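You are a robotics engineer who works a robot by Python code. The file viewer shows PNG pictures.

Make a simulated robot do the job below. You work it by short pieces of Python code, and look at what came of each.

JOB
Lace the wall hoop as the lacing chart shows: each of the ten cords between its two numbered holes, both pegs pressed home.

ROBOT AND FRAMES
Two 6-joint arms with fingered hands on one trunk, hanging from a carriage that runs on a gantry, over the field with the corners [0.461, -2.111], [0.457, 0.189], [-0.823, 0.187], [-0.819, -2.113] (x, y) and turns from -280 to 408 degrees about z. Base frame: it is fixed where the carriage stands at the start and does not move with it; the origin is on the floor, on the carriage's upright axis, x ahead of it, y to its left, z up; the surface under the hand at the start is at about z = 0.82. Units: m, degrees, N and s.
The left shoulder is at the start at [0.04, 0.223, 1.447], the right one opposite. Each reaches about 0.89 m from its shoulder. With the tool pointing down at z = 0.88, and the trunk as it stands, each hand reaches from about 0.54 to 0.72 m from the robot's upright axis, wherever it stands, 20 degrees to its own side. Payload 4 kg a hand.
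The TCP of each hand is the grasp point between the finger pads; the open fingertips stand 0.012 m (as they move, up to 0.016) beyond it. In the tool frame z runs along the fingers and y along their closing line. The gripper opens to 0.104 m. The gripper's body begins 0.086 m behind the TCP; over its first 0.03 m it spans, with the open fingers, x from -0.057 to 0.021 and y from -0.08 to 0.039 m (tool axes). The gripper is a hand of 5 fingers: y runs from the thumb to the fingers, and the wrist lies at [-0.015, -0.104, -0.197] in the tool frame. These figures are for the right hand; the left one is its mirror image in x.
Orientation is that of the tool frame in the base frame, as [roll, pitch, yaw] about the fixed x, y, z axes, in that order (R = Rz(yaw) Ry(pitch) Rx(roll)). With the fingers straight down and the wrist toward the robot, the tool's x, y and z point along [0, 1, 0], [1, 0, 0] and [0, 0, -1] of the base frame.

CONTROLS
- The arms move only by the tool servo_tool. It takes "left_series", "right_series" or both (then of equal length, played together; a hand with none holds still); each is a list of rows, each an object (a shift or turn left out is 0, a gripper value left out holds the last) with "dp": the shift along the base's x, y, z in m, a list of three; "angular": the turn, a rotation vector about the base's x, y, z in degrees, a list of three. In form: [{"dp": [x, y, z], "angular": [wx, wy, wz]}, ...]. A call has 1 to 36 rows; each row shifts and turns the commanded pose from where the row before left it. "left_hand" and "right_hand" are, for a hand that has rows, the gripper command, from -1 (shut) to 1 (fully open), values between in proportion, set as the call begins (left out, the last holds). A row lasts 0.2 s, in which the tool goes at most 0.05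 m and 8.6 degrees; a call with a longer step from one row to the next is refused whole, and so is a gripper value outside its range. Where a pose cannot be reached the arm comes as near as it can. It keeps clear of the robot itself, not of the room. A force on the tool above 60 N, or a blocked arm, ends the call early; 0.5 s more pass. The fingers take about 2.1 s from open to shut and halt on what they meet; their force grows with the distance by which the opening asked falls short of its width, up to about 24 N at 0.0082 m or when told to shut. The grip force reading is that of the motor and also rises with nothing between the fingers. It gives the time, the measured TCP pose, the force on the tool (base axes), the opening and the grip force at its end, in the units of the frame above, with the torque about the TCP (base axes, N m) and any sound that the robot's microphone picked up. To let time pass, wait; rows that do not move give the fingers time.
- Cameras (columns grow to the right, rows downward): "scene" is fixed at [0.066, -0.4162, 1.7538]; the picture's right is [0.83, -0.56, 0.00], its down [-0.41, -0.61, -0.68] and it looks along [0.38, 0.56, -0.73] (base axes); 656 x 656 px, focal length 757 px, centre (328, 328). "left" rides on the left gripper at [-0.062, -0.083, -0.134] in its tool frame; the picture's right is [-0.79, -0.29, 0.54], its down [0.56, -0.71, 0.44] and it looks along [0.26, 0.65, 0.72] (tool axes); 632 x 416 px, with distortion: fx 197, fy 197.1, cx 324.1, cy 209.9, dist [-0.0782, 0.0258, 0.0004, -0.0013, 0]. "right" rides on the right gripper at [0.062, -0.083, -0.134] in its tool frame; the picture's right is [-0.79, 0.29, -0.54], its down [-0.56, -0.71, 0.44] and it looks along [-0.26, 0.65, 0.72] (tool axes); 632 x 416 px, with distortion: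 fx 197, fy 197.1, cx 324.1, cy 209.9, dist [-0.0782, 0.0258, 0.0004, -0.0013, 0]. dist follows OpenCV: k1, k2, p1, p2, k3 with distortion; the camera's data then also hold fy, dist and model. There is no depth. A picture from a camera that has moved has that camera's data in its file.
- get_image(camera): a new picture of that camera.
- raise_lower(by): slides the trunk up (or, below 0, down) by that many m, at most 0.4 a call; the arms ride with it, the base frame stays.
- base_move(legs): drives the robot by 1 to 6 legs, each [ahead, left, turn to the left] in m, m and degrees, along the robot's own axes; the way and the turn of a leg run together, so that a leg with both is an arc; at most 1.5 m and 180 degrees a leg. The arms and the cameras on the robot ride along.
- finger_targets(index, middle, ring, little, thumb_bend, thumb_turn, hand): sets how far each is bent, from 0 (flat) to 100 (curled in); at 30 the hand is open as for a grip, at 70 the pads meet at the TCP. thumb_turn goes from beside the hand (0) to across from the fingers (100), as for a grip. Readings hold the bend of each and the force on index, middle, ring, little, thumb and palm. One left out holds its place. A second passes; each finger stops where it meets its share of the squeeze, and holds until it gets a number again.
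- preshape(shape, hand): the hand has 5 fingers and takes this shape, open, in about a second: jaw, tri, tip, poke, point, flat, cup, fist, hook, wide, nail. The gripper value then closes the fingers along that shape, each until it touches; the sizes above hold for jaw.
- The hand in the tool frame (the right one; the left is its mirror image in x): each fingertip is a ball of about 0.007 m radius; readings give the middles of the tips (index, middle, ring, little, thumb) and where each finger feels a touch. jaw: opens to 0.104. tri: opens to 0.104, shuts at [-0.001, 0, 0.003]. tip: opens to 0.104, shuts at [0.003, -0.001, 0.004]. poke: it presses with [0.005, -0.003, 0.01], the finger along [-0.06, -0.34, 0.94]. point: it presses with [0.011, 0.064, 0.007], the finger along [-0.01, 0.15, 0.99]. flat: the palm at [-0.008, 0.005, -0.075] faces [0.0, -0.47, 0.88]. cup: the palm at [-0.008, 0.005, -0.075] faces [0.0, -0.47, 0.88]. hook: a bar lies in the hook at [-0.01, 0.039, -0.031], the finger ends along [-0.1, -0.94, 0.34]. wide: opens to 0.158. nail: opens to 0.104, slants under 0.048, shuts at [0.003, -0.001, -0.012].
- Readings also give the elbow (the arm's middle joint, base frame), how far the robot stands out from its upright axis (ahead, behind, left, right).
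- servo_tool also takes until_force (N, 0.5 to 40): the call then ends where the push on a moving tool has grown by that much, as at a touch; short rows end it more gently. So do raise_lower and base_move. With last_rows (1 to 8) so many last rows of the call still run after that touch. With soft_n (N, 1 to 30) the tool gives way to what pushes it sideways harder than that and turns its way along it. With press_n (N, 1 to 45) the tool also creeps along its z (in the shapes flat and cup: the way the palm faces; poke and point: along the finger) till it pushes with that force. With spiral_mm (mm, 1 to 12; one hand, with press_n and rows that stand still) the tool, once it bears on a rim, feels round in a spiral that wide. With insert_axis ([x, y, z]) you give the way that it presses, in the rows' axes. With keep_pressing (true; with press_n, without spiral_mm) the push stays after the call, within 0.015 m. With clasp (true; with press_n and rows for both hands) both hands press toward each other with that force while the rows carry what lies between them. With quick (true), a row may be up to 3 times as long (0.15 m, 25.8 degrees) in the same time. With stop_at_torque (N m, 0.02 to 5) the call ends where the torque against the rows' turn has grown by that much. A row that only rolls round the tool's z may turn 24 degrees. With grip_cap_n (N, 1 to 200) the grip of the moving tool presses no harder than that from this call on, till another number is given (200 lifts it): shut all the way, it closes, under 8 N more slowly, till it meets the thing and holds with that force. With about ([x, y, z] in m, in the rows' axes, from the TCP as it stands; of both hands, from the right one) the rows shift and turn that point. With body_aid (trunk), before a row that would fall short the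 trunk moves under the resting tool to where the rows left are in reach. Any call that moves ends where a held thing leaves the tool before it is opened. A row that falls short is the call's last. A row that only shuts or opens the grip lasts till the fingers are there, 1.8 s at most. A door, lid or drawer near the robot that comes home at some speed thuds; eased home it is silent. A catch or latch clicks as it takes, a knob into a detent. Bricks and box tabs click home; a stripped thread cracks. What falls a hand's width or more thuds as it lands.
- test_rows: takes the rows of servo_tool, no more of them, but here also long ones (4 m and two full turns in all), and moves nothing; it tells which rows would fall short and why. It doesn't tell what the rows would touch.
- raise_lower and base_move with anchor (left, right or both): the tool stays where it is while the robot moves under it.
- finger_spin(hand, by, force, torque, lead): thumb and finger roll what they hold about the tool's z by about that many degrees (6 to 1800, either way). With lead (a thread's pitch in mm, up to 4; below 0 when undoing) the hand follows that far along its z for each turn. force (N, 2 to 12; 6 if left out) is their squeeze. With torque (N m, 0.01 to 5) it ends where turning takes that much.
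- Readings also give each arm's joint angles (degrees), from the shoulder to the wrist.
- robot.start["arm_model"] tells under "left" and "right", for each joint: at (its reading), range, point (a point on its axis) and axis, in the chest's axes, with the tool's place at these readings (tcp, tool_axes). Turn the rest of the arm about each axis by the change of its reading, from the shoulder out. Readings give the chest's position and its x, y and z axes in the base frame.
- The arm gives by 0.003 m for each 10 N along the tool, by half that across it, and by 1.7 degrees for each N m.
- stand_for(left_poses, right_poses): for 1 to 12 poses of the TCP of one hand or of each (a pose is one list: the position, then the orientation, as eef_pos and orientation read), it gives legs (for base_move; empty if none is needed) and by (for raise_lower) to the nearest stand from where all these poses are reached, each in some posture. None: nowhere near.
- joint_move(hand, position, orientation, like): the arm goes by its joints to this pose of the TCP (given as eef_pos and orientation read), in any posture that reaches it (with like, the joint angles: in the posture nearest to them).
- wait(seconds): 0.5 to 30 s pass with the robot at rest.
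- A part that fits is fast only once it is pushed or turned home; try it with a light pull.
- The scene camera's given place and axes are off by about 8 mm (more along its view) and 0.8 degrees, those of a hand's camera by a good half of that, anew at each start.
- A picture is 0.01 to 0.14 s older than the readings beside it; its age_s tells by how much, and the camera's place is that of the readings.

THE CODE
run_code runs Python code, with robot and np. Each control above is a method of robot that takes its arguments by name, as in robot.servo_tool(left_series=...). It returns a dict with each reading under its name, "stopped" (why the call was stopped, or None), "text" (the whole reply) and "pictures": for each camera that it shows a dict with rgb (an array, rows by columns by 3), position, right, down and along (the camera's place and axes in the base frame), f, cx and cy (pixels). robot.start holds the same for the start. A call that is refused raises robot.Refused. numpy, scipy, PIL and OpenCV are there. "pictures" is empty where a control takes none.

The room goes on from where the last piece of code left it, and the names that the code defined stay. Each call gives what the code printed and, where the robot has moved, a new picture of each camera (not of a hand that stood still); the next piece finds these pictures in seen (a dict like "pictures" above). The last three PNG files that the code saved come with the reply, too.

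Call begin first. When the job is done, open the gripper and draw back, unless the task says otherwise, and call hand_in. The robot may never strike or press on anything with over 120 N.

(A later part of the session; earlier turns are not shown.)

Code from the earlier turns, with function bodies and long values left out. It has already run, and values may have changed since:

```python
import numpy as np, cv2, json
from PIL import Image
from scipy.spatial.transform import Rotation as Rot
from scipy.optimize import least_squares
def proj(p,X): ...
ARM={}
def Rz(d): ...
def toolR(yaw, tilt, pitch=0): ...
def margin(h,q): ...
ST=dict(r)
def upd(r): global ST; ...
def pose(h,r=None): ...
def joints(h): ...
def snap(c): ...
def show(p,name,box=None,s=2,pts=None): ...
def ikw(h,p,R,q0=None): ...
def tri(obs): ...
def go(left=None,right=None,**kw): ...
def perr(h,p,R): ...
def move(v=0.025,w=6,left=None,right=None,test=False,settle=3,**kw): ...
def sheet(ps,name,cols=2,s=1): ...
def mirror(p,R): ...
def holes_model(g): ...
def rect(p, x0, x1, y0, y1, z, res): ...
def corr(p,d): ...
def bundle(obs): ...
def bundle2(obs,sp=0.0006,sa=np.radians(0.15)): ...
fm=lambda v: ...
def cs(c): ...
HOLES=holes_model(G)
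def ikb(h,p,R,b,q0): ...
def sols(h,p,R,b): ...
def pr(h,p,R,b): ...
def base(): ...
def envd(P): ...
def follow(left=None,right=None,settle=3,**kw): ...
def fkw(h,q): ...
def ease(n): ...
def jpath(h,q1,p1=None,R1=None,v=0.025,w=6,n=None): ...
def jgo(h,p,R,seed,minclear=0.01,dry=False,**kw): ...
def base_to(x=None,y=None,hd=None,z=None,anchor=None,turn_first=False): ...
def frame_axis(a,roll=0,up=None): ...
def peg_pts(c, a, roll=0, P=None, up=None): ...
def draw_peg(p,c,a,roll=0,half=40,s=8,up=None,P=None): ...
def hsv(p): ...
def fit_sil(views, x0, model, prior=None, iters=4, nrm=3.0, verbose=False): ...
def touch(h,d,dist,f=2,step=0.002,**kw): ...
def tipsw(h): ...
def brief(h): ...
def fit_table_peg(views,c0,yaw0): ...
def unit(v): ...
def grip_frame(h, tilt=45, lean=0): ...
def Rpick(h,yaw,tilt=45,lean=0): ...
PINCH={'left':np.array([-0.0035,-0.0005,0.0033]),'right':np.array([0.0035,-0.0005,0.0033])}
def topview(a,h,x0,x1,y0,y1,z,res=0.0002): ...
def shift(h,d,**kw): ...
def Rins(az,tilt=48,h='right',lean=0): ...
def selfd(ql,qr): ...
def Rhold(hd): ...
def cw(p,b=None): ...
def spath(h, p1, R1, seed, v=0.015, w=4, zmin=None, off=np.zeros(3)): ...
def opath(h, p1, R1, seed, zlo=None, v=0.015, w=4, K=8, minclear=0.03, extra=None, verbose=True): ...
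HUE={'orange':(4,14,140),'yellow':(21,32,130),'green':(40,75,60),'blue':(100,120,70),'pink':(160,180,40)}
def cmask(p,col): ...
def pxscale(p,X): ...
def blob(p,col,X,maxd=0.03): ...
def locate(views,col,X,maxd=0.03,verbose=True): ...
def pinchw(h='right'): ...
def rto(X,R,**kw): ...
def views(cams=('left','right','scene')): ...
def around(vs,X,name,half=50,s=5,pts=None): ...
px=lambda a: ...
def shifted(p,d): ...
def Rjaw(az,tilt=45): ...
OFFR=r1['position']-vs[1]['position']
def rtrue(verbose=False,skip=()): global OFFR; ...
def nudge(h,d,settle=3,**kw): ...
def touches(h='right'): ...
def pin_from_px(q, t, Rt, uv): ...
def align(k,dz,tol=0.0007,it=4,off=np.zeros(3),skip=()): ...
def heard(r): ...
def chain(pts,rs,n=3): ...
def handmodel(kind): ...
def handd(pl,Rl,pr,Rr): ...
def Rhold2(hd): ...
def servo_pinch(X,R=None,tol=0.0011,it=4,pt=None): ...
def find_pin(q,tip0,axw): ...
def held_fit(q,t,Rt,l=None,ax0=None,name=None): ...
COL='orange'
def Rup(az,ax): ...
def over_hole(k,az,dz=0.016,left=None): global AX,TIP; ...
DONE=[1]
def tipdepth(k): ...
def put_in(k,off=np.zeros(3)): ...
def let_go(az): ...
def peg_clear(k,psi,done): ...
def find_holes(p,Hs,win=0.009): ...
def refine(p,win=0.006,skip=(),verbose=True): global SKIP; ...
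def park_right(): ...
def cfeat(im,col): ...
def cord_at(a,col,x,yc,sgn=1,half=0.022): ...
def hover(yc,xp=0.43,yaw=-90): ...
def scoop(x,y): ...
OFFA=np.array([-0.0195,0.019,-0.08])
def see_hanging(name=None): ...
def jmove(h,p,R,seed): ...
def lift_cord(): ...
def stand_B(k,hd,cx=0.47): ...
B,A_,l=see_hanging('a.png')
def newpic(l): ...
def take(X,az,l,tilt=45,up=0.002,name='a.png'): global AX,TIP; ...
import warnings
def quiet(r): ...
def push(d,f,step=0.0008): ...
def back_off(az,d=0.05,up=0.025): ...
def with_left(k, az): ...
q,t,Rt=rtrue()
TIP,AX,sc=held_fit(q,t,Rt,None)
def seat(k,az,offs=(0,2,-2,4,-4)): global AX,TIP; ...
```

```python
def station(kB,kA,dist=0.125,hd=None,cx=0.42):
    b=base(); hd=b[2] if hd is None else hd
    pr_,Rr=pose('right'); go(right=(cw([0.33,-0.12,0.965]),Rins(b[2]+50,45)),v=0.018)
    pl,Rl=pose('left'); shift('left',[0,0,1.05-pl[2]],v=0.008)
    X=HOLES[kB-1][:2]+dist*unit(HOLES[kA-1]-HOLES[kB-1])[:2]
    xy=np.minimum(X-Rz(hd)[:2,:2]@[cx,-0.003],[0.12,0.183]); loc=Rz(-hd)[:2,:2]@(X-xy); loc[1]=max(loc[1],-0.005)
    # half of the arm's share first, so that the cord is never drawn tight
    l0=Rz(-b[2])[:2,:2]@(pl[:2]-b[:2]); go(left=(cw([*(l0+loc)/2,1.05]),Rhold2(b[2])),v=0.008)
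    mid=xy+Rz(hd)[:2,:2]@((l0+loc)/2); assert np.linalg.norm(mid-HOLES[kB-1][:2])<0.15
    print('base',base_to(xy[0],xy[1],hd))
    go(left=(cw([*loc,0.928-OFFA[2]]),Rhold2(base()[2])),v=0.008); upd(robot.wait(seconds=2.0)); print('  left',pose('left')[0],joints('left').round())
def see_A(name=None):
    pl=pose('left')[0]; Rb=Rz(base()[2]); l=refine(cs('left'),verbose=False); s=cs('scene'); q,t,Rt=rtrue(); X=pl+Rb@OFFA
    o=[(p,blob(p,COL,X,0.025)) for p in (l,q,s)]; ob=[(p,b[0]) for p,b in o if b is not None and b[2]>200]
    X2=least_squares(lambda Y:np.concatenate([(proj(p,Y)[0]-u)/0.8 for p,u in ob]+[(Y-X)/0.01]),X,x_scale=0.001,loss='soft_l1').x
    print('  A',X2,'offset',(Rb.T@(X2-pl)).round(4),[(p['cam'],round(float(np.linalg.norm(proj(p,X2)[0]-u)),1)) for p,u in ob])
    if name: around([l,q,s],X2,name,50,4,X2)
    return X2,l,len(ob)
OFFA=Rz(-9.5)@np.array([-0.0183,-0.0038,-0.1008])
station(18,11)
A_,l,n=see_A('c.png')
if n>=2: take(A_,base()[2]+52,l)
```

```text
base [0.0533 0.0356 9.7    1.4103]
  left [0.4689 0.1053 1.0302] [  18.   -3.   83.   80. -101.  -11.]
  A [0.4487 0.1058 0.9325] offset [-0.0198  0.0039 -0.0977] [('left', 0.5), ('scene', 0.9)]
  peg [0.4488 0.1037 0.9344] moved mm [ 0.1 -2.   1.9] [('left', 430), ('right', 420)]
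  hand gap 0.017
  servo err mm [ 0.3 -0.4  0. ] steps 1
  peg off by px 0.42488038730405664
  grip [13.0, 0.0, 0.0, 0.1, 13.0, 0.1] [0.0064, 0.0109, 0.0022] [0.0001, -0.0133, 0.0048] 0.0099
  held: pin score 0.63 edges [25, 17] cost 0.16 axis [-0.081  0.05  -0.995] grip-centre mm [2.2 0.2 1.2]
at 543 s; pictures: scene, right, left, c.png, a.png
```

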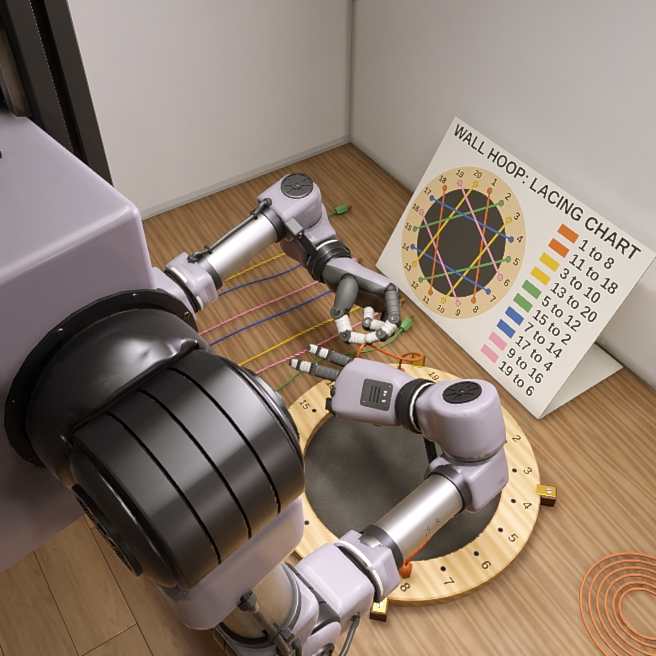

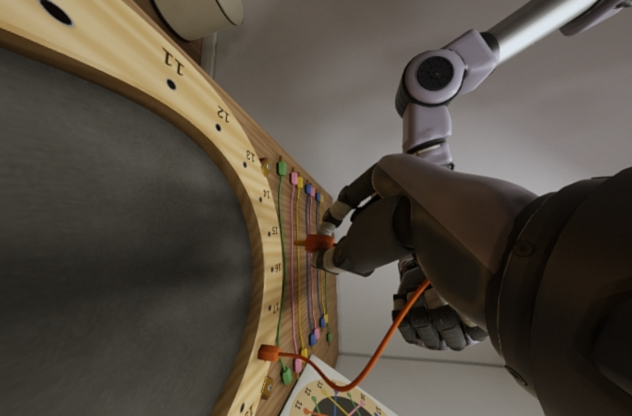

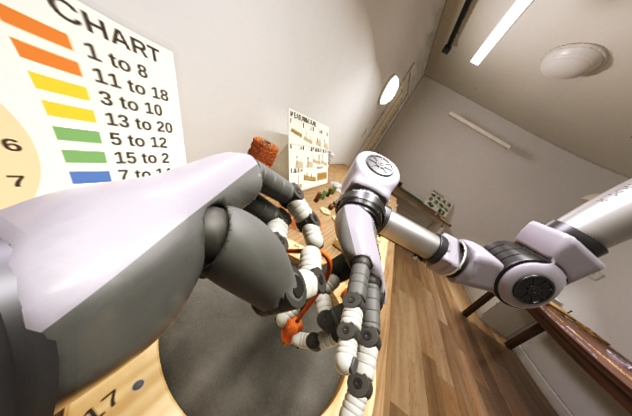

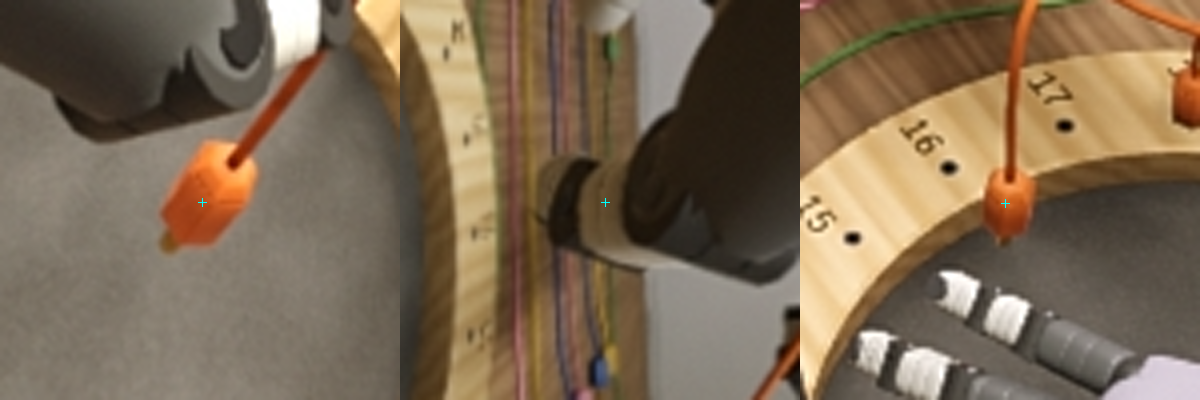

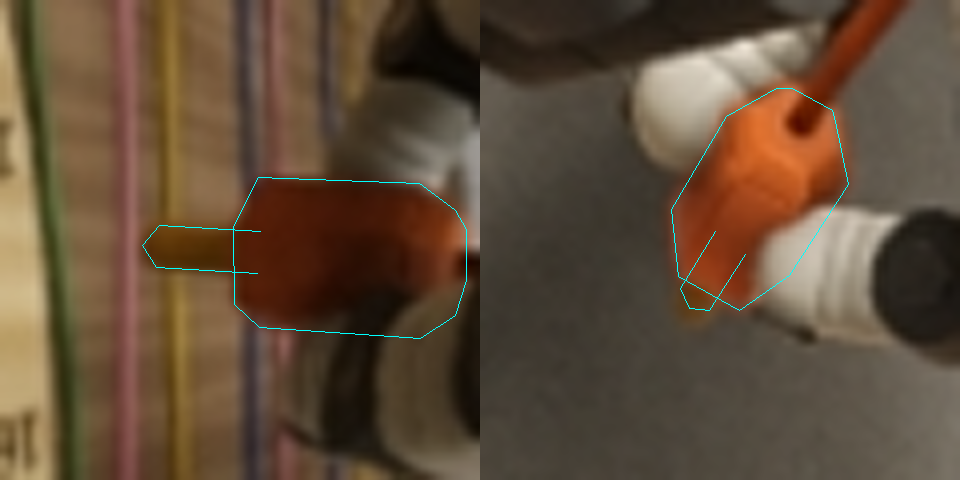

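```python
def left_lets_go(az):
    shift('right',-0.02*(Rz(az)@[1,0,0])+[0,0,0.005],v=0.006,settle=0)
    upd(robot.servo_tool(left_series=[{}]*3,left_hand=-0.45)); upd(robot.wait(seconds=0.5))
    pl,Rl=pose('left'); hd=base()[2]
    go(left=(pl+Rz(hd)@[0.02,0.04,0.015],Rl),v=0.008,settle=0)
    go(left=(cw([0.40,0.2,1.10]),Rhold(hd)),v=0.02)
def to_A(k,psi,hd=None,kB=None):
    b=base(); hd=b[2] if hd is None else hd
    # arm first: toward the hole at a safe height, then the base under the anchored peg
    xy=np.minimum(HOLES[k-1][:2]-Rz(hd)[:2,:2]@[0.42,-0.10],[0.12,0.183])
    here=pinchw(); loc=Rz(-b[2])[:2,:2]@(here[:2]-b[:2]); tl=Rz(-hd)[:2,:2]@(HOLES[k-1][:2]-xy)
    mid=np.array([loc[0]+np.clip(tl[0]-loc[0],-0.06,0.03),min(loc[1],-0.06)])
    R=Rup(b[2]+psi-hd,AX); rto(cw([*mid,0.935]),R,v=0.012,w=4)
    end=xy+Rz(hd)[:2,:2]@mid; dB=np.linalg.norm(end-HOLES[kB-1][:2]); print('  peg after base move',end,'from other hole %.3f'%dB); assert dB<0.295
    print('base',base_to(xy[0],xy[1],hd))
    return over_hole(k,psi)
left_lets_go(62)
q,t,Rt=to_A(11,35,kB=18)
OFFS=(-1,-3,1,3,-5)
if seat(11,35,OFFS): back_off(35); park_right()
```

```text
OFF left [ 0.0036 -0.0011 -0.0006] [-0.   0.2  0.3] []
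  peg after base move [0.3141 0.0674] from other hole 0.277
base [-0.1122  0.0558  9.5     1.4118]
OFF right [-0.003  -0.      0.0008] [ 0.   0.2 -0.1] []
  right holes [9, 10, 11, 12] shift [ 1.  -1.7 -1.1] res 0.06
  held: pin score 0.68 edges [25] cost 0.08 axis [-0.019  0.01  -1.   ] grip-centre mm [ 1.9 -0.5  1.2]
  tip-hole mm [-0.6  1.1 17.4] [  -7.    8.   86. -112.   66.   38.]
  servo err mm [ 0.2  0.1 -0. ] steps 2
  offset -1 push [ 0.3  0.4 -9.6] [-0.2, -0.1, 0.7] []
    [  1.4   0.8 -13.5] [-3.08  0.43  9.57] []
    [  1.4   1.  -16.8] [-1.95  0.47  6.67] ['heard: snap']
  end [  1.5   0.5 -17.2] [-2.26  1.53  7.46] SNAP
  open [0.0074, 0.0236, 0.0037] [0.0004, -0.0218, 0.0014] [0.1, 0.0, 0.1, 0.1, 0.0, 0.1] [-0.3, -0.5, -0.4]
OFF right [-0.0031  0.0016  0.0019] [-0.  -0.1  0. ] []
at 583 s; pictures: scene, right, left, b.png
```

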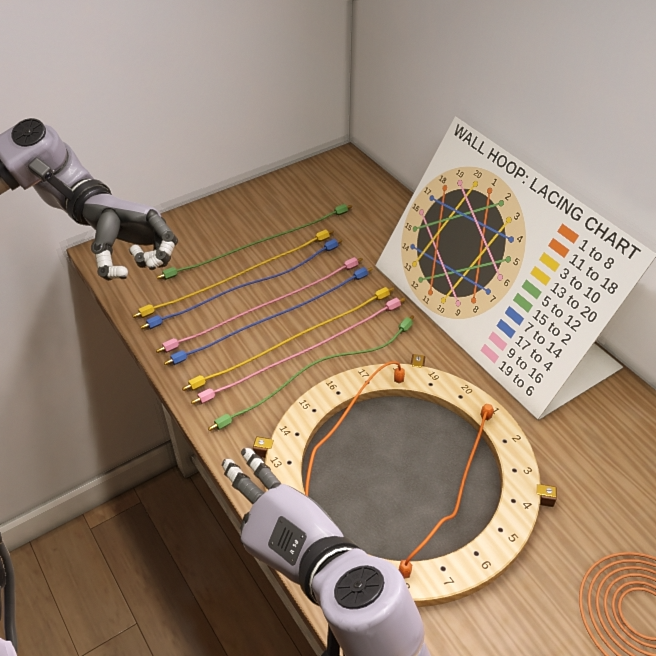

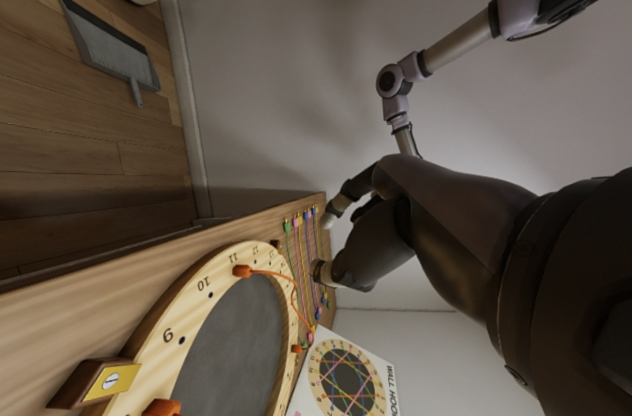

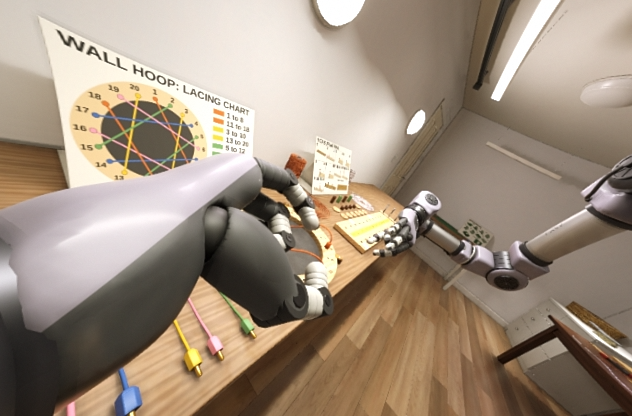

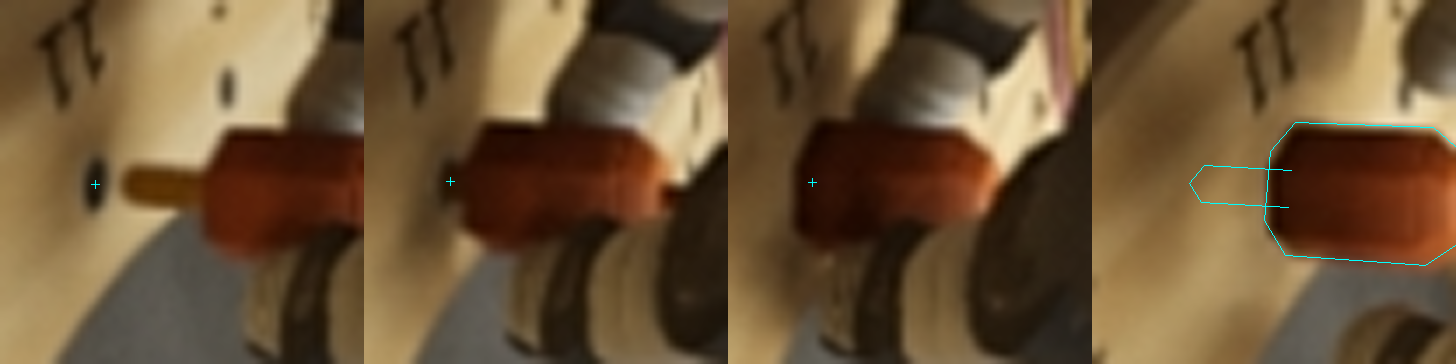

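```python
import inspect
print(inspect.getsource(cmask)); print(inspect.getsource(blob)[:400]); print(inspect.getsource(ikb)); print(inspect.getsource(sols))
s=cs('scene'); show(s,'a.png',None,2)
print(base(),pose('right')[0],joints('right'),pose('left')[0],joints('left'))
```

```text
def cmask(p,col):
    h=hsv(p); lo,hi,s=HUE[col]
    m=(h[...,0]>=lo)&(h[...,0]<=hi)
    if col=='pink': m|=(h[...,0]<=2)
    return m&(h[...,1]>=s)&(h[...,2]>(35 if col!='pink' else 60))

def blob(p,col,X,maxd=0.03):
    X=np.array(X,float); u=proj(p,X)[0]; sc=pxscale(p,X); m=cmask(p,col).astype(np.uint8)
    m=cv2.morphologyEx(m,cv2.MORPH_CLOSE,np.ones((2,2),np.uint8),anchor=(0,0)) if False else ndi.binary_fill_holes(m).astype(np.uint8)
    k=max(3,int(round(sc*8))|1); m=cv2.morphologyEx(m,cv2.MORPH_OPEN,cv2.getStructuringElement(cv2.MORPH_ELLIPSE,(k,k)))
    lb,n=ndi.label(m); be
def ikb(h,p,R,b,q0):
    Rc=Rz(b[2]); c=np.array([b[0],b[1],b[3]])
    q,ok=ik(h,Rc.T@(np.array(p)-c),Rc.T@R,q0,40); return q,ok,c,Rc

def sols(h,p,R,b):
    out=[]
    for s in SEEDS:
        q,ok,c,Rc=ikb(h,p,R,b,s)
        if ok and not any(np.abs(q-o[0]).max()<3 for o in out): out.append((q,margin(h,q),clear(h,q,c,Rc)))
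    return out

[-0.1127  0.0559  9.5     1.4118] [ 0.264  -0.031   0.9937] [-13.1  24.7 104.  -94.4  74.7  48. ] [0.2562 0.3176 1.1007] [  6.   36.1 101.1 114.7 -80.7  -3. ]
at 583 s; pictures: a.png
```

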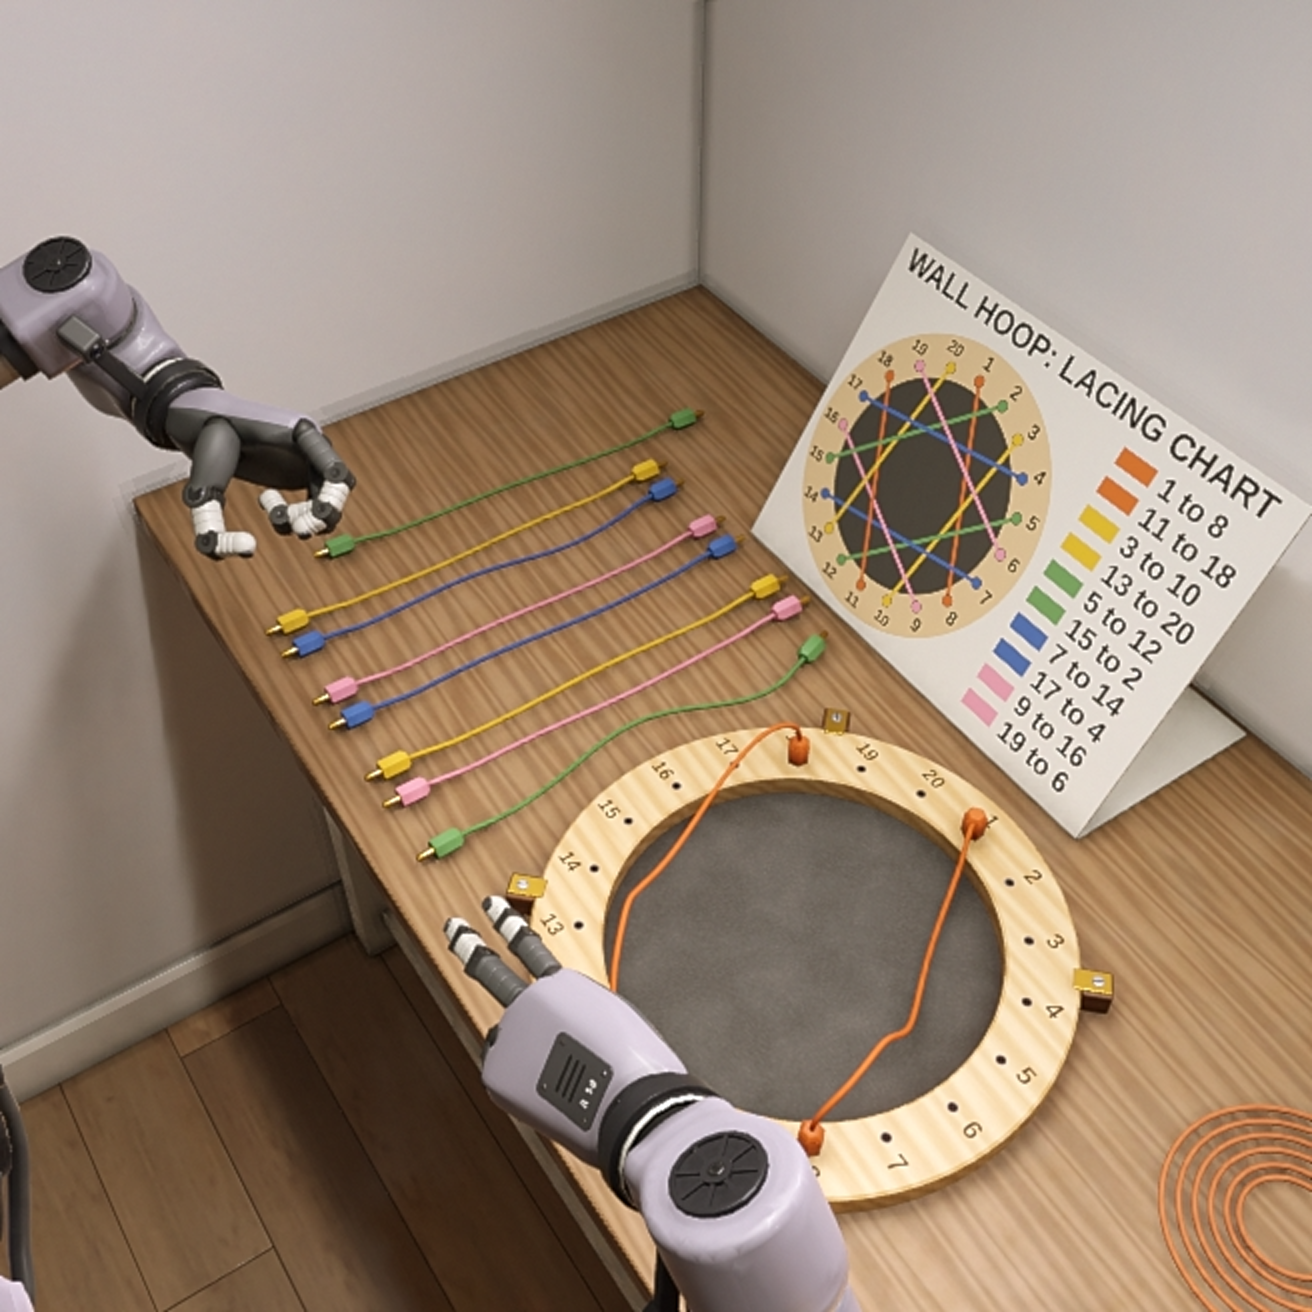

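```python
xp,yc=0.425,0.344
for dx in (0.52,0.48,0.44,0.40):
  for dy in (0.30,0.24,0.18):
    for z in (1.42,1.37):
        b=[xp-dx,yc-dy,0,z]
        o=[]
        for zz in (0.812,0.90,0.97):
            q,ok,c,Rc=ikb('left',[xp,yc,zz],toolR(-90,0),b,[10,30,70,30,-80,-80]); o.append((ok,q.round().astype(int).tolist(),round(margin('left',q))))
        print(dx,dy,z,o[0],o[2])
print(ARM['left']['rng'])
```

```text
0.52 0.3 1.42 (False, [46, 12, 24, 46, -77, -115], 0) (True, [29, 17, 77, 54, -105, -83], 10)
0.52 0.3 1.37 (True, [32, 14, 51, 48, -91, -100], 22) (True, [30, 19, 84, 58, -110, -76], 5)
0.52 0.24 1.42 (True, [36, 7, 38, 43, -81, -104], 14) (True, [27, 10, 82, 48, -106, -80], 9)
0.52 0.24 1.37 (True, [29, 8, 59, 44, -91, -94], 16) (True, [29, 11, 89, 51, -112, -73], 3)
0.52 0.18 1.42 (True, [33, 1, 44, 39, -80, -99], 9) (True, [27, 2, 83, 40, -106, -78], 9)
0.52 0.18 1.37 (True, [28, 1, 62, 38, -90, -91], 9) (True, [28, 2, 90, 43, -112, -72], 3)
0.48 0.3 1.42 (True, [27, 14, 51, 49, -86, -104], 22) (True, [21, 20, 89, 59, -106, -78], 9)
0.48 0.3 1.37 (True, [22, 16, 67, 51, -94, -95], 21) (True, [22, 23, 95, 64, -110, -71], 5)
0.48 0.24 1.42 (True, [23, 8, 58, 44, -86, -98], 16) (True, [20, 12, 93, 51, -107, -76], 8)
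0.48 0.24 1.37 (True, [20, 9, 72, 45, -94, -90], 17) (True, [22, 13, 99, 55, -113, -69], 2)
0.48 0.18 1.42 (True, [22, 1, 62, 38, -85, -94], 9) (True, [20, 2, 94, 42, -109, -75], 6)
0.48 0.18 1.37 (True, [19, 1, 75, 38, -93, -88], 9) (False, [22, 3, 101, 45, -115, -69], 0)
0.44 0.3 1.42 (True, [17, 15, 66, 52, -88, -99], 23) (True, [13, 24, 99, 63, -104, -74], 11)
0.44 0.3 1.37 (True, [14, 18, 79, 54, -95, -91], 20) (True, [14, 28, 105, 69, -107, -67], 8)
0.44 0.24 1.42 (True, [15, 9, 71, 45, -88, -95], 17) (True, [13, 14, 102, 54, -108, -72], 7)
0.44 0.24 1.37 (True, [12, 10, 83, 47, -95, -87], 18) (True, [15, 16, 109, 59, -112, -65], 3)
0.44 0.18 1.42 (True, [14, 1, 74, 38, -88, -92], 9) (True, [13, 3, 104, 43, -111, -73], 4)
0.44 0.18 1.37 (True, [12, 2, 85, 39, -96, -86], 10) (False, [15, 3, 110, 46, -115, -66], 0)
0.4 0.3 1.42 (True, [8, 17, 77, 54, -89, -96], 25) (True, [5, 28, 107, 68, -101, -71], 14)
0.4 0.3 1.37 (True, [6, 20, 89, 57, -94, -88], 21) (True, [7, 33, 114, 74, -102, -63], 13)
0.4 0.24 1.42 (True, [7, 10, 81, 47, -89, -92], 18) (True, [6, 17, 111, 57, -107, -69], 8)
0.4 0.24 1.37 (True, [5, 11, 92, 49, -96, -85], 19) (True, [8, 20, 117, 63, -110, -61], 5)
0.4 0.18 1.42 (True, [6, 2, 83, 39, -89, -91], 10) (True, [6, 3, 112, 44, -112, -71], 3)
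0.4 0.18 1.37 (True, [5, 2, 94, 39, -97, -85], 10) (False, [9, 4, 119, 48, -115, -63], 0)
[[ -66.  170.]
 [  -8.  147.]
 [  24.  144.]
 [-164.  164.]
 [-115.  115.]
 [-172.  172.]]
at 583 s; pictures: none, as the robot has not moved
```

```python
def hover(yc,xp=0.425,yaw=-90):
    if yaw==-90: bx,by,seed=xp-0.44,yc-0.30,[15,18,75,54,-92,-92]
    else: bx,by,seed=xp-0.46,yc-0.42,[0,10,90,-20,-95,105]
    print('base',base_to(min(0.12,bx),min(0.18,by),0,1.42))
    L,ok=opath('left',np.array([xp,yc,0.90]),toolR(yaw,0),seed,v=0.03,w=7,K=5); assert ok
    follow(left=L,left_hand=-0.76)
    go(left=([xp,yc,0.852],toolR(yaw,0)),v=0.012); r=upd(robot.wait(seconds=0.5))
    return cs('left')
COL='yellow'
a=hover(0.344)
print(cord_at(a,COL,0.425,0.344,-1),joints('left'),tipsw('left')[[0,4]],ST['left_grip_width'])
Image.fromarray(topview(a,'left',0.29,0.50,0.27,0.42,0.8225,0.0003)).save('a.png')
```

```text
base [-0.0141  0.0436  0.4     1.4197]
left opath n 15 margin 16 clear 0.107 table 17 zmin 0.900 x 0.39..0.44 [ 13.  19.  87.  57. -99. -85.]
OFF left [-0.0019  0.002  -0.0015] [ 0.4 -0.1 -0.1] []
(0.3399, 1.3, 51) [ 14.   17.2  76.9  53.4 -93.6 -92.5] [[0.4168 0.333  0.863 ]
 [0.4216 0.3614 0.863 ]] 0.0125
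at 592 s; pictures: scene, right, left, a.png
```

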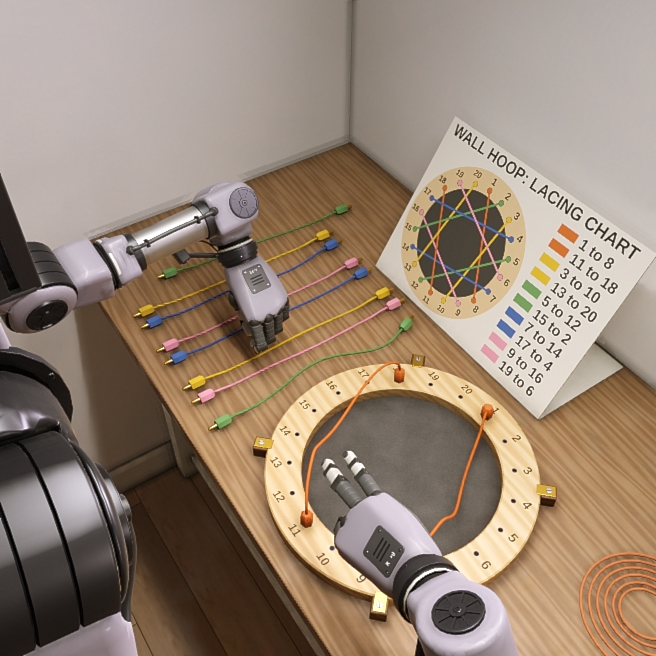

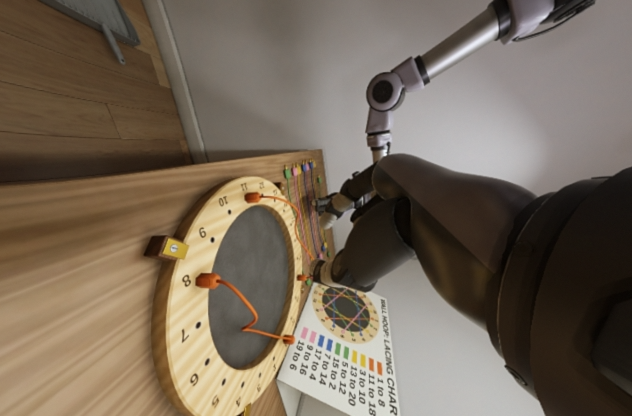

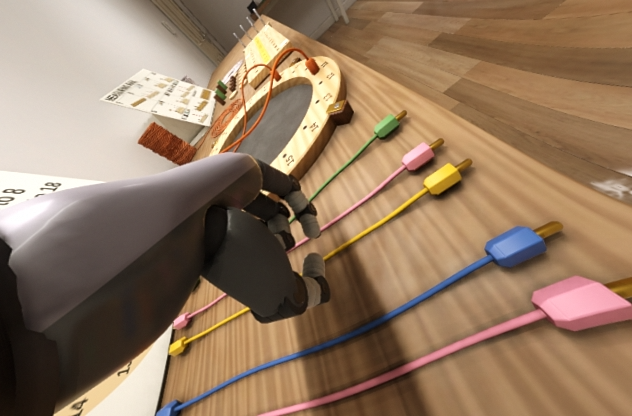

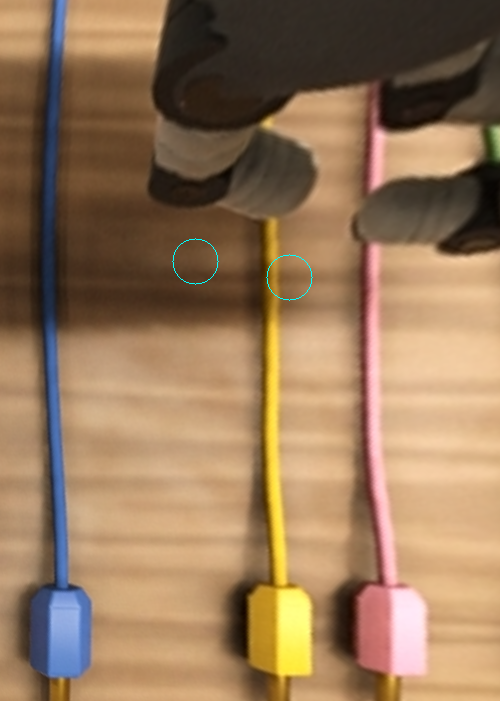

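```python
scoop(0.425,0.3398); print(joints('left'),pose('left')[0])
```

```text
down [[0.4223, 0.3261, 0.8265], [0.428, 0.3514, 0.8285]] [0.4, 0.1, 0.1, 0.0, 1.0, 0.0]
  lifted [-0.0055, 0.0031, -0.0117] [-0.0016, -0.007, -0.0139]
[ 15.1  15.9  75.3  52.  -93.2 -93. ] [0.4306 0.3385 0.8472]
at 601 s; pictures: scene, left
```

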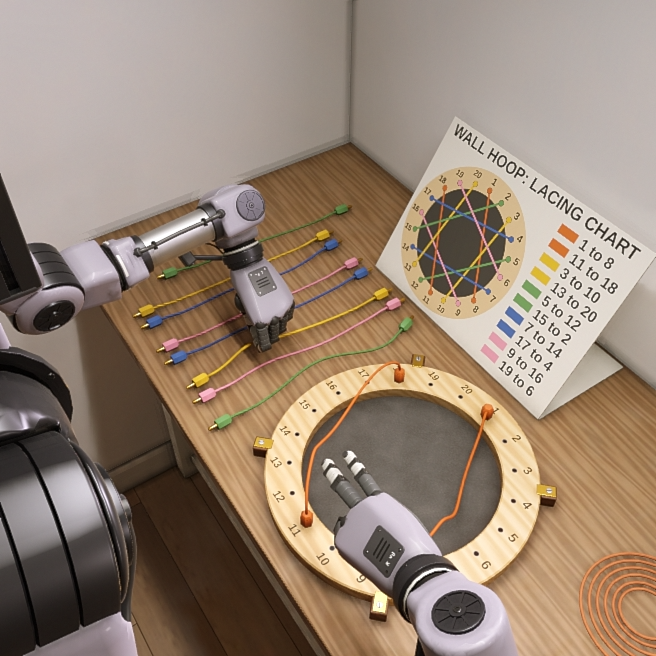

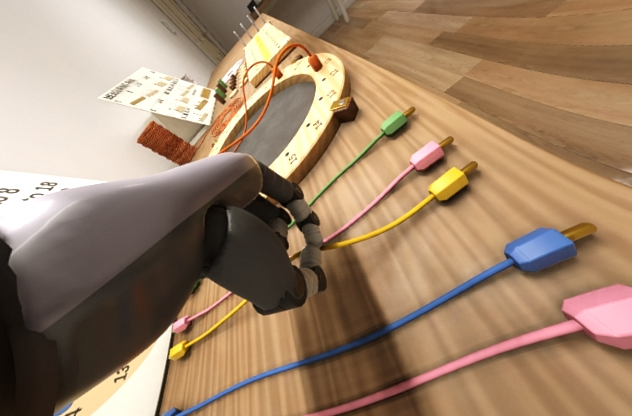

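```python
def lift_cord():
    p,R=pose('left'); yaw=np.degrees(np.arctan2(R[1,1],R[0,1]))
    if yaw<0: W=[(p*[1,1,0]+[0.015,0,max(0.97,p[2]+0.02)],toolR(-55,-10)),(p*[1,1,0]+[0.04,-0.01,1.14],toolR(-25,-50,-5))]
    else: W=[(p*[1,1,0]+[-0.015,0,0.97],toolR(65,-18)),(p*[1,1,0]+[-0.03,-0.01,1.14],toolR(25,-55,-5))]
    for w in W:
        go(left=w,v=0.013,w=4,settle=0 if w is W[0] else 2); print('  ',joints('left').round())
    L,ok=opath('left',cw([0.44,0.10,1.185]),Rhold2(base()[2]),[20,10,90,85,-100,0],K=4,v=0.015,w=4); assert ok
    follow(left=L)
p,R=pose('left'); q=joints('left')
W=[(p,R),(p*[1,1,0]+[0.015,0,0.97],toolR(-55,-10)),(p*[1,1,0]+[0.04,-0.01,1.14],toolR(-25,-50,-5))]
for a_,b_ in zip(W,W[1:]):
    for t in np.linspace(0,1,5)[1:]:
        w=Rot.from_matrix(b_[1]@a_[1].T).as_rotvec()
        q,ok=ikw('left',a_[0]+(b_[0]-a_[0])*t,Rot.from_rotvec(w*t).as_matrix()@a_[1],q); print(ok,q.round(),round(margin('left',q)))
```

```text
True [ 14.  18.  82.  55. -93. -80.] 22
True [ 12.  20.  88.  57. -92. -67.] 23
True [ 11.  22.  94.  59. -91. -54.] 24
True [ 10.  24. 100.  59. -90. -42.] 25
True [ 13.  30. 100.  71. -90. -29.] 25
True [ 15.  35. 100.  81. -87. -18.] 28
True [ 15.  39. 100.  91. -83.  -7.] 32
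True [ 15.  44. 101.  99. -77.   4.] 38
at 601 s; pictures: none, as the robot has not moved
```

```python
go(right=(cw([0.34,-0.15,1.02]),None),v=0.02)
lift_cord(); print(pose('left')[0],joints('left'))
```

```text
OFF left [-0.0029 -0.001   0.0004] [-0.4 -0.3  0.1] []
   [ 10.  25. 101.  60. -90. -41.]
   [ 16.  44. 101.  99. -78.   4.]
left opath n 15 margin 14 clear 0.171 wally 10 zmin 1.139 x 0.43..0.47 [  24.   15.   99.  102. -101.   12.]
[0.4271 0.1487 1.1874] [  24.7   15.    98.5  102.  -101.    11.7]
at 614 s; pictures: scene, right, left
```

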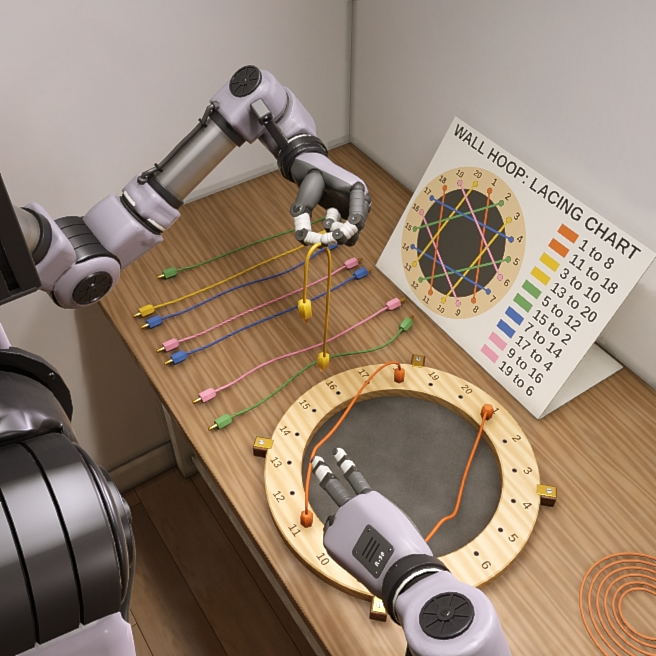

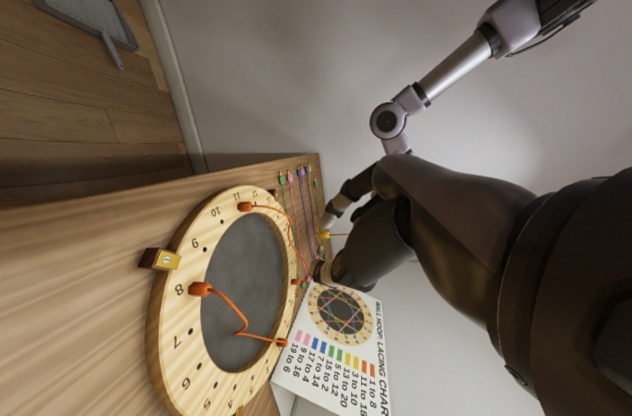

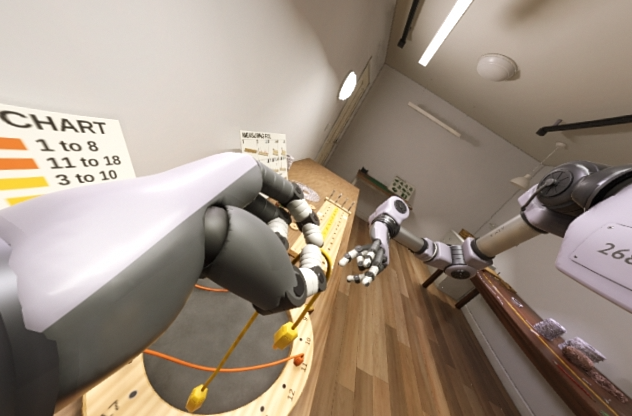

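```python
stand_B(3,0)
B,A_,l=see_hanging('a.png')
```

```text
base [ 0.1175 -0.0681  0.3     1.4187]
  hole in chest frame [0.4934 0.0012] [  26.   -3.   98.   84. -103.   13.]
[('left', ([221.3, 373.7], 201)), ('right', None), ('scene', ([513.0, 438.1], 221))]
  -> [ 0.5862 -0.0644  0.9394] [0.1, 0.1]
[('left', ([288.6, 330.2], 174)), ('right', None), ('scene', ([513.5, 375.2], 213))]
  -> [ 0.553  -0.0629  1.0882] [0.5, 0.4]
  offsets [ 0.0141  0.0062 -0.24  ] [-0.019   0.0079 -0.0912]
at 625 s; pictures: scene, right, left, a.png
```

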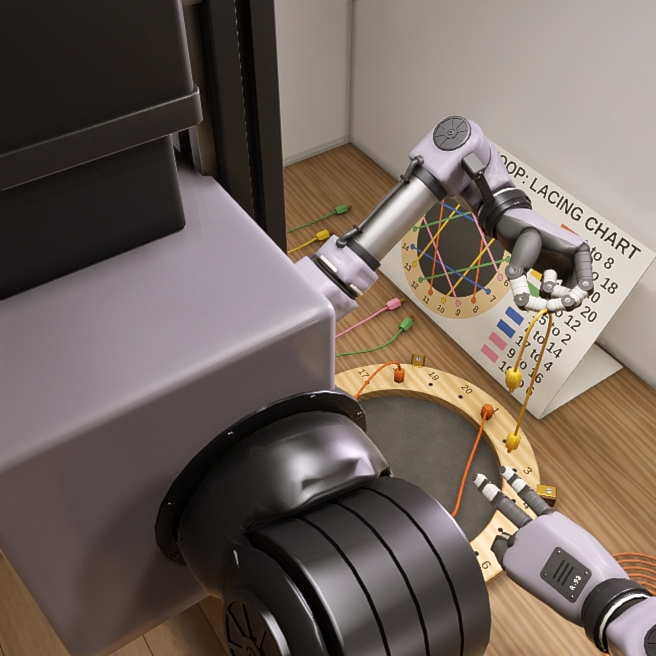

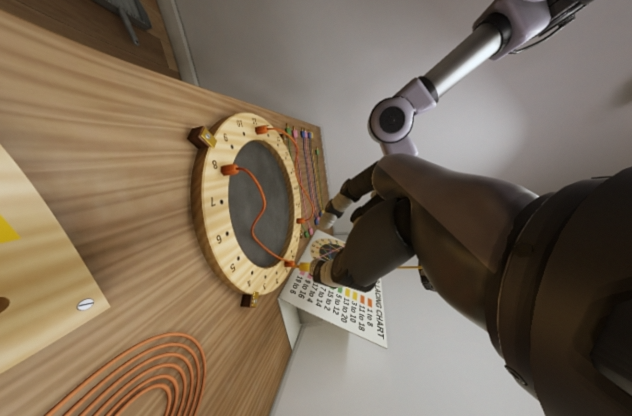

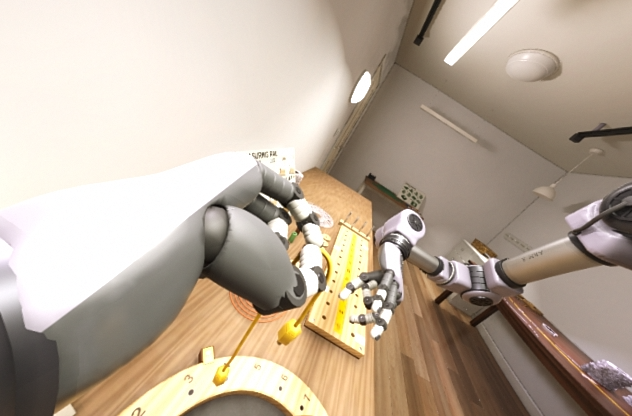

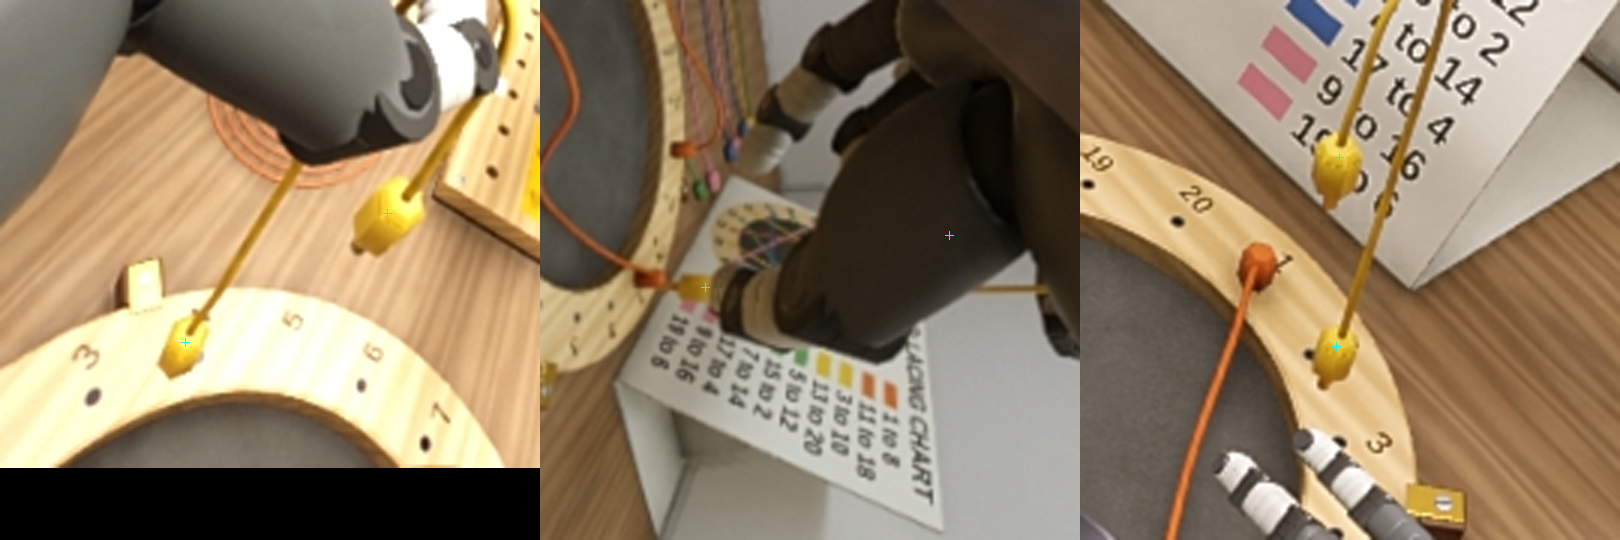

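```python
q,t,Rt=rtrue()
for p,X in ((q,B),(l,B),(l,A_),(q,HOLES[5]+[0.01,0,0]),(l,HOLES[4]+[0.01,0,0])):
    u=proj(p,X)[0].round().astype(int); print(p['cam'],hsv(p)[u[1]-2:u[1]+3,u[0]-3:u[0]+2].reshape(-1,3).T.tolist())
ims=[]
for p in (q,l):
    u=proj(p,B)[0]; m=dict(p); m['rgb']=(cmask(p,COL)[...,None]*np.array([255,255,255])).astype(np.uint8)
    ims+=[show(x,None,(u[0]-40,u[1]-40,u[0]+40,u[1]+40),5) for x in (p,m)]
sheet(ims,'a.png',4)
```

```text
right [[21.0, 22.0, 22.0, 22.0, 22.0, 21.0, 22.0, 22.0, 22.0, 22.0, 21.0, 22.0, 22.0, 22.0, 21.0, 21.0, 21.0, 21.0, 21.0, 20.0, 20.0, 21.0, 21.0, 21.0, 20.0], [212.0, 206.0, 198.0, 182.0, 162.0, 218.0, 217.0, 206.0, 185.0, 172.0, 224.0, 222.0, 210.0, 185.0, 172.0, 226.0, 222.0, 207.0, 181.0, 169.0, 221.0, 214.0, 203.0, 178.0, 171.0], [147.0, 155.0, 162.0, 167.0, 157.0, 153.0, 159.0, 166.0, 171.0, 153.0, 150.0, 155.0, 163.0, 168.0, 147.0, 149.0, 154.0, 163.0, 168.0, 145.0, 149.0, 157.0, 163.0, 166.0, 140.0]]
left [[27.0, 30.0, 30.0, 30.0, 28.0, 26.0, 29.0, 30.0, 30.0, 30.0, 25.0, 27.0, 30.0, 30.0, 30.0, 24.0, 25.0, 27.0, 30.0, 30.0, 23.0, 24.0, 25.0, 27.0, 27.0], [164.0, 142.0, 130.0, 122.0, 128.0, 178.0, 152.0, 134.0, 126.0, 122.0, 195.0, 172.0, 144.0, 132.0, 130.0, 205.0, 192.0, 169.0, 148.0, 149.0, 209.0, 205.0, 193.0, 178.0, 182.0], [255.0, 255.0, 255.0, 255.0, 255.0, 255.0, 255.0, 255.0, 255.0, 255.0, 251.0, 255.0, 255.0, 255.0, 255.0, 249.0, 251.0, 255.0, 255.0, 255.0, 247.0, 249.0, 254.0, 255.0, 255.0]]
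left [[22.0, 23.0, 24.0, 26.0, 28.0, 23.0, 23.0, 25.0, 26.0, 26.0, 23.0, 23.0, 24.0, 25.0, 25.0, 23.0, 23.0, 23.0, 24.0, 24.0, 22.0, 23.0, 23.0, 23.0, 23.0], [223.0, 209.0, 206.0, 198.0, 181.0, 226.0, 209.0, 204.0, 200.0, 198.0, 223.0, 203.0, 204.0, 209.0, 208.0, 214.0, 198.0, 220.0, 215.0, 211.0, 221.0, 210.0, 220.0, 226.0, 218.0], [224.0, 247.0, 254.0, 255.0, 255.0, 221.0, 248.0, 255.0, 255.0, 252.0, 224.0, 255.0, 255.0, 253.0, 251.0, 234.0, 255.0, 239.0, 244.0, 250.0, 222.0, 240.0, 233.0, 228.0, 239.0]]
right [[21.0, 21.0, 21.0, 21.0, 21.0, 21.0, 21.0, 21.0, 21.0, 21.0, 21.0, 21.0, 21.0, 21.0, 21.0, 21.0, 21.0, 21.0, 21.0, 21.0, 21.0, 21.0, 21.0, 21.0, 21.0], [88.0, 89.0, 89.0, 87.0, 86.0, 92.0, 92.0, 87.0, 85.0, 80.0, 90.0, 87.0, 82.0, 77.0, 71.0, 84.0, 80.0, 73.0, 69.0, 64.0, 77.0, 71.0, 66.0, 62.0, 60.0], [211.0, 207.0, 207.0, 210.0, 211.0, 210.0, 209.0, 210.0, 211.0, 213.0, 212.0, 210.0, 211.0, 214.0, 216.0, 212.0, 213.0, 216.0, 219.0, 220.0, 216.0, 217.0, 220.0, 221.0, 222.0]]
left [[28.0, 29.0, 29.0, 29.0, 30.0, 30.0, 29.0, 29.0, 30.0, 30.0, 29.0, 30.0, 30.0, 29.0, 30.0, 31.0, 30.0, 30.0, 30.0, 30.0, 30.0, 30.0, 30.0, 30.0, 30.0], [18.0, 24.0, 29.0, 31.0, 30.0, 20.0, 27.0, 30.0, 30.0, 28.0, 25.0, 28.0, 31.0, 30.0, 26.0, 27.0, 29.0, 30.0, 27.0, 23.0, 29.0, 29.0, 28.0, 25.0, 20.0], [255.0, 254.0, 255.0, 254.0, 255.0, 255.0, 255.0, 254.0, 255.0, 254.0, 254.0, 255.0, 253.0, 254.0, 255.0, 255.0, 254.0, 255.0, 254.0, 255.0, 255.0, 255.0, 255.0, 255.0, 255.0]]
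at 625 s; pictures: a.png
```

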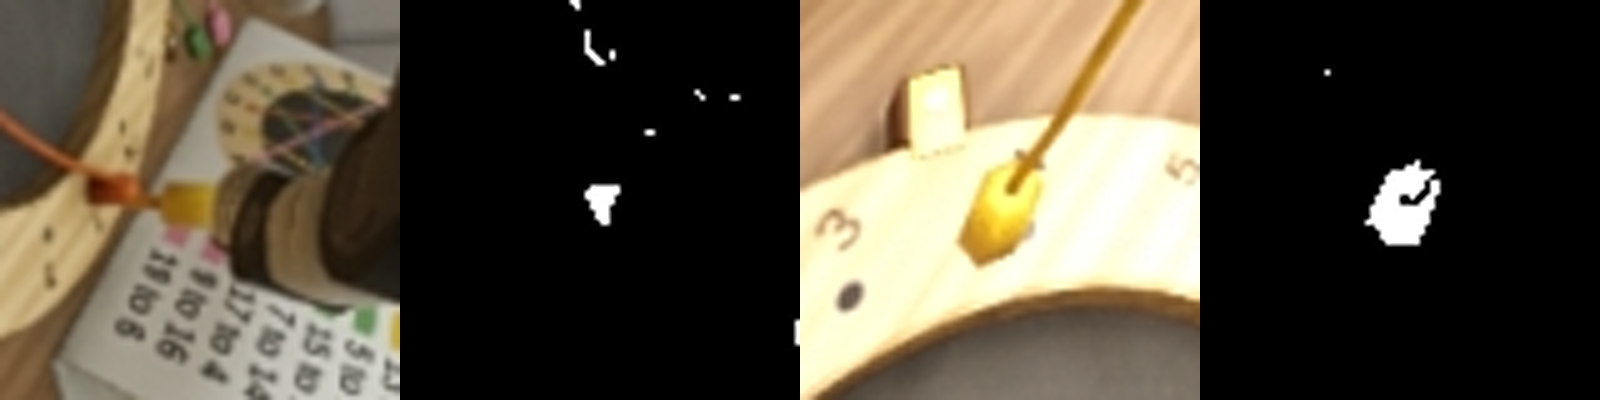

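```python
HUE2={('yellow','right'):(17,32,160,75),('yellow','left'):(18,32,112,110),('yellow','scene'):(19,32,135,70)}
def cmask(p,col):
    h=hsv(p); lo,hi,s,v=HUE2.get((col,p['cam']),HUE[col]+((35 if col!='pink' else 60),))
    m=((h[...,0]>=lo)&(h[...,0]<=hi)) if lo<=hi else ((h[...,0]>=lo)|(h[...,0]<=hi))
    if col=='pink' and lo<=hi: m|=(h[...,0]<=2)
    return m&(h[...,1]>=s)&(h[...,2]>v)
def masks(vs,X,name='a.png',half=40):
    ims=[]
    for p in vs:
        u=proj(p,X)[0]; m=dict(p); m['rgb']=(cmask(p,COL)[...,None]*np.array([255,255,255])).astype(np.uint8)
        ims+=[show(x,None,(u[0]-half,u[1]-half,u[0]+half,u[1]+half),4,[u]) for x in (p,m)]
    sheet(ims,name,6)
s=cs('scene')
masks([q,l,s],B); masks([q,l,s],A_,'b.png')
B,A_,l=see_hanging()
```

```text
[('left', ([220.6, 375.0], 296)), ('right', ([304.7, 266.4], 264)), ('scene', ([512.6, 439.5], 299))]
  -> [ 0.5864 -0.0644  0.9341] [0.6, 0.5, 0.9]
[('left', ([289.5, 330.8], 442)), ('right', None), ('scene', ([513.4, 377.0], 284))]
  -> [ 0.5518 -0.0641  1.0868] [0.3, 0.2]
  offsets [ 0.0143  0.0062 -0.2453] [-0.0202  0.0067 -0.0926]
at 625 s; pictures: a.png, b.png
```

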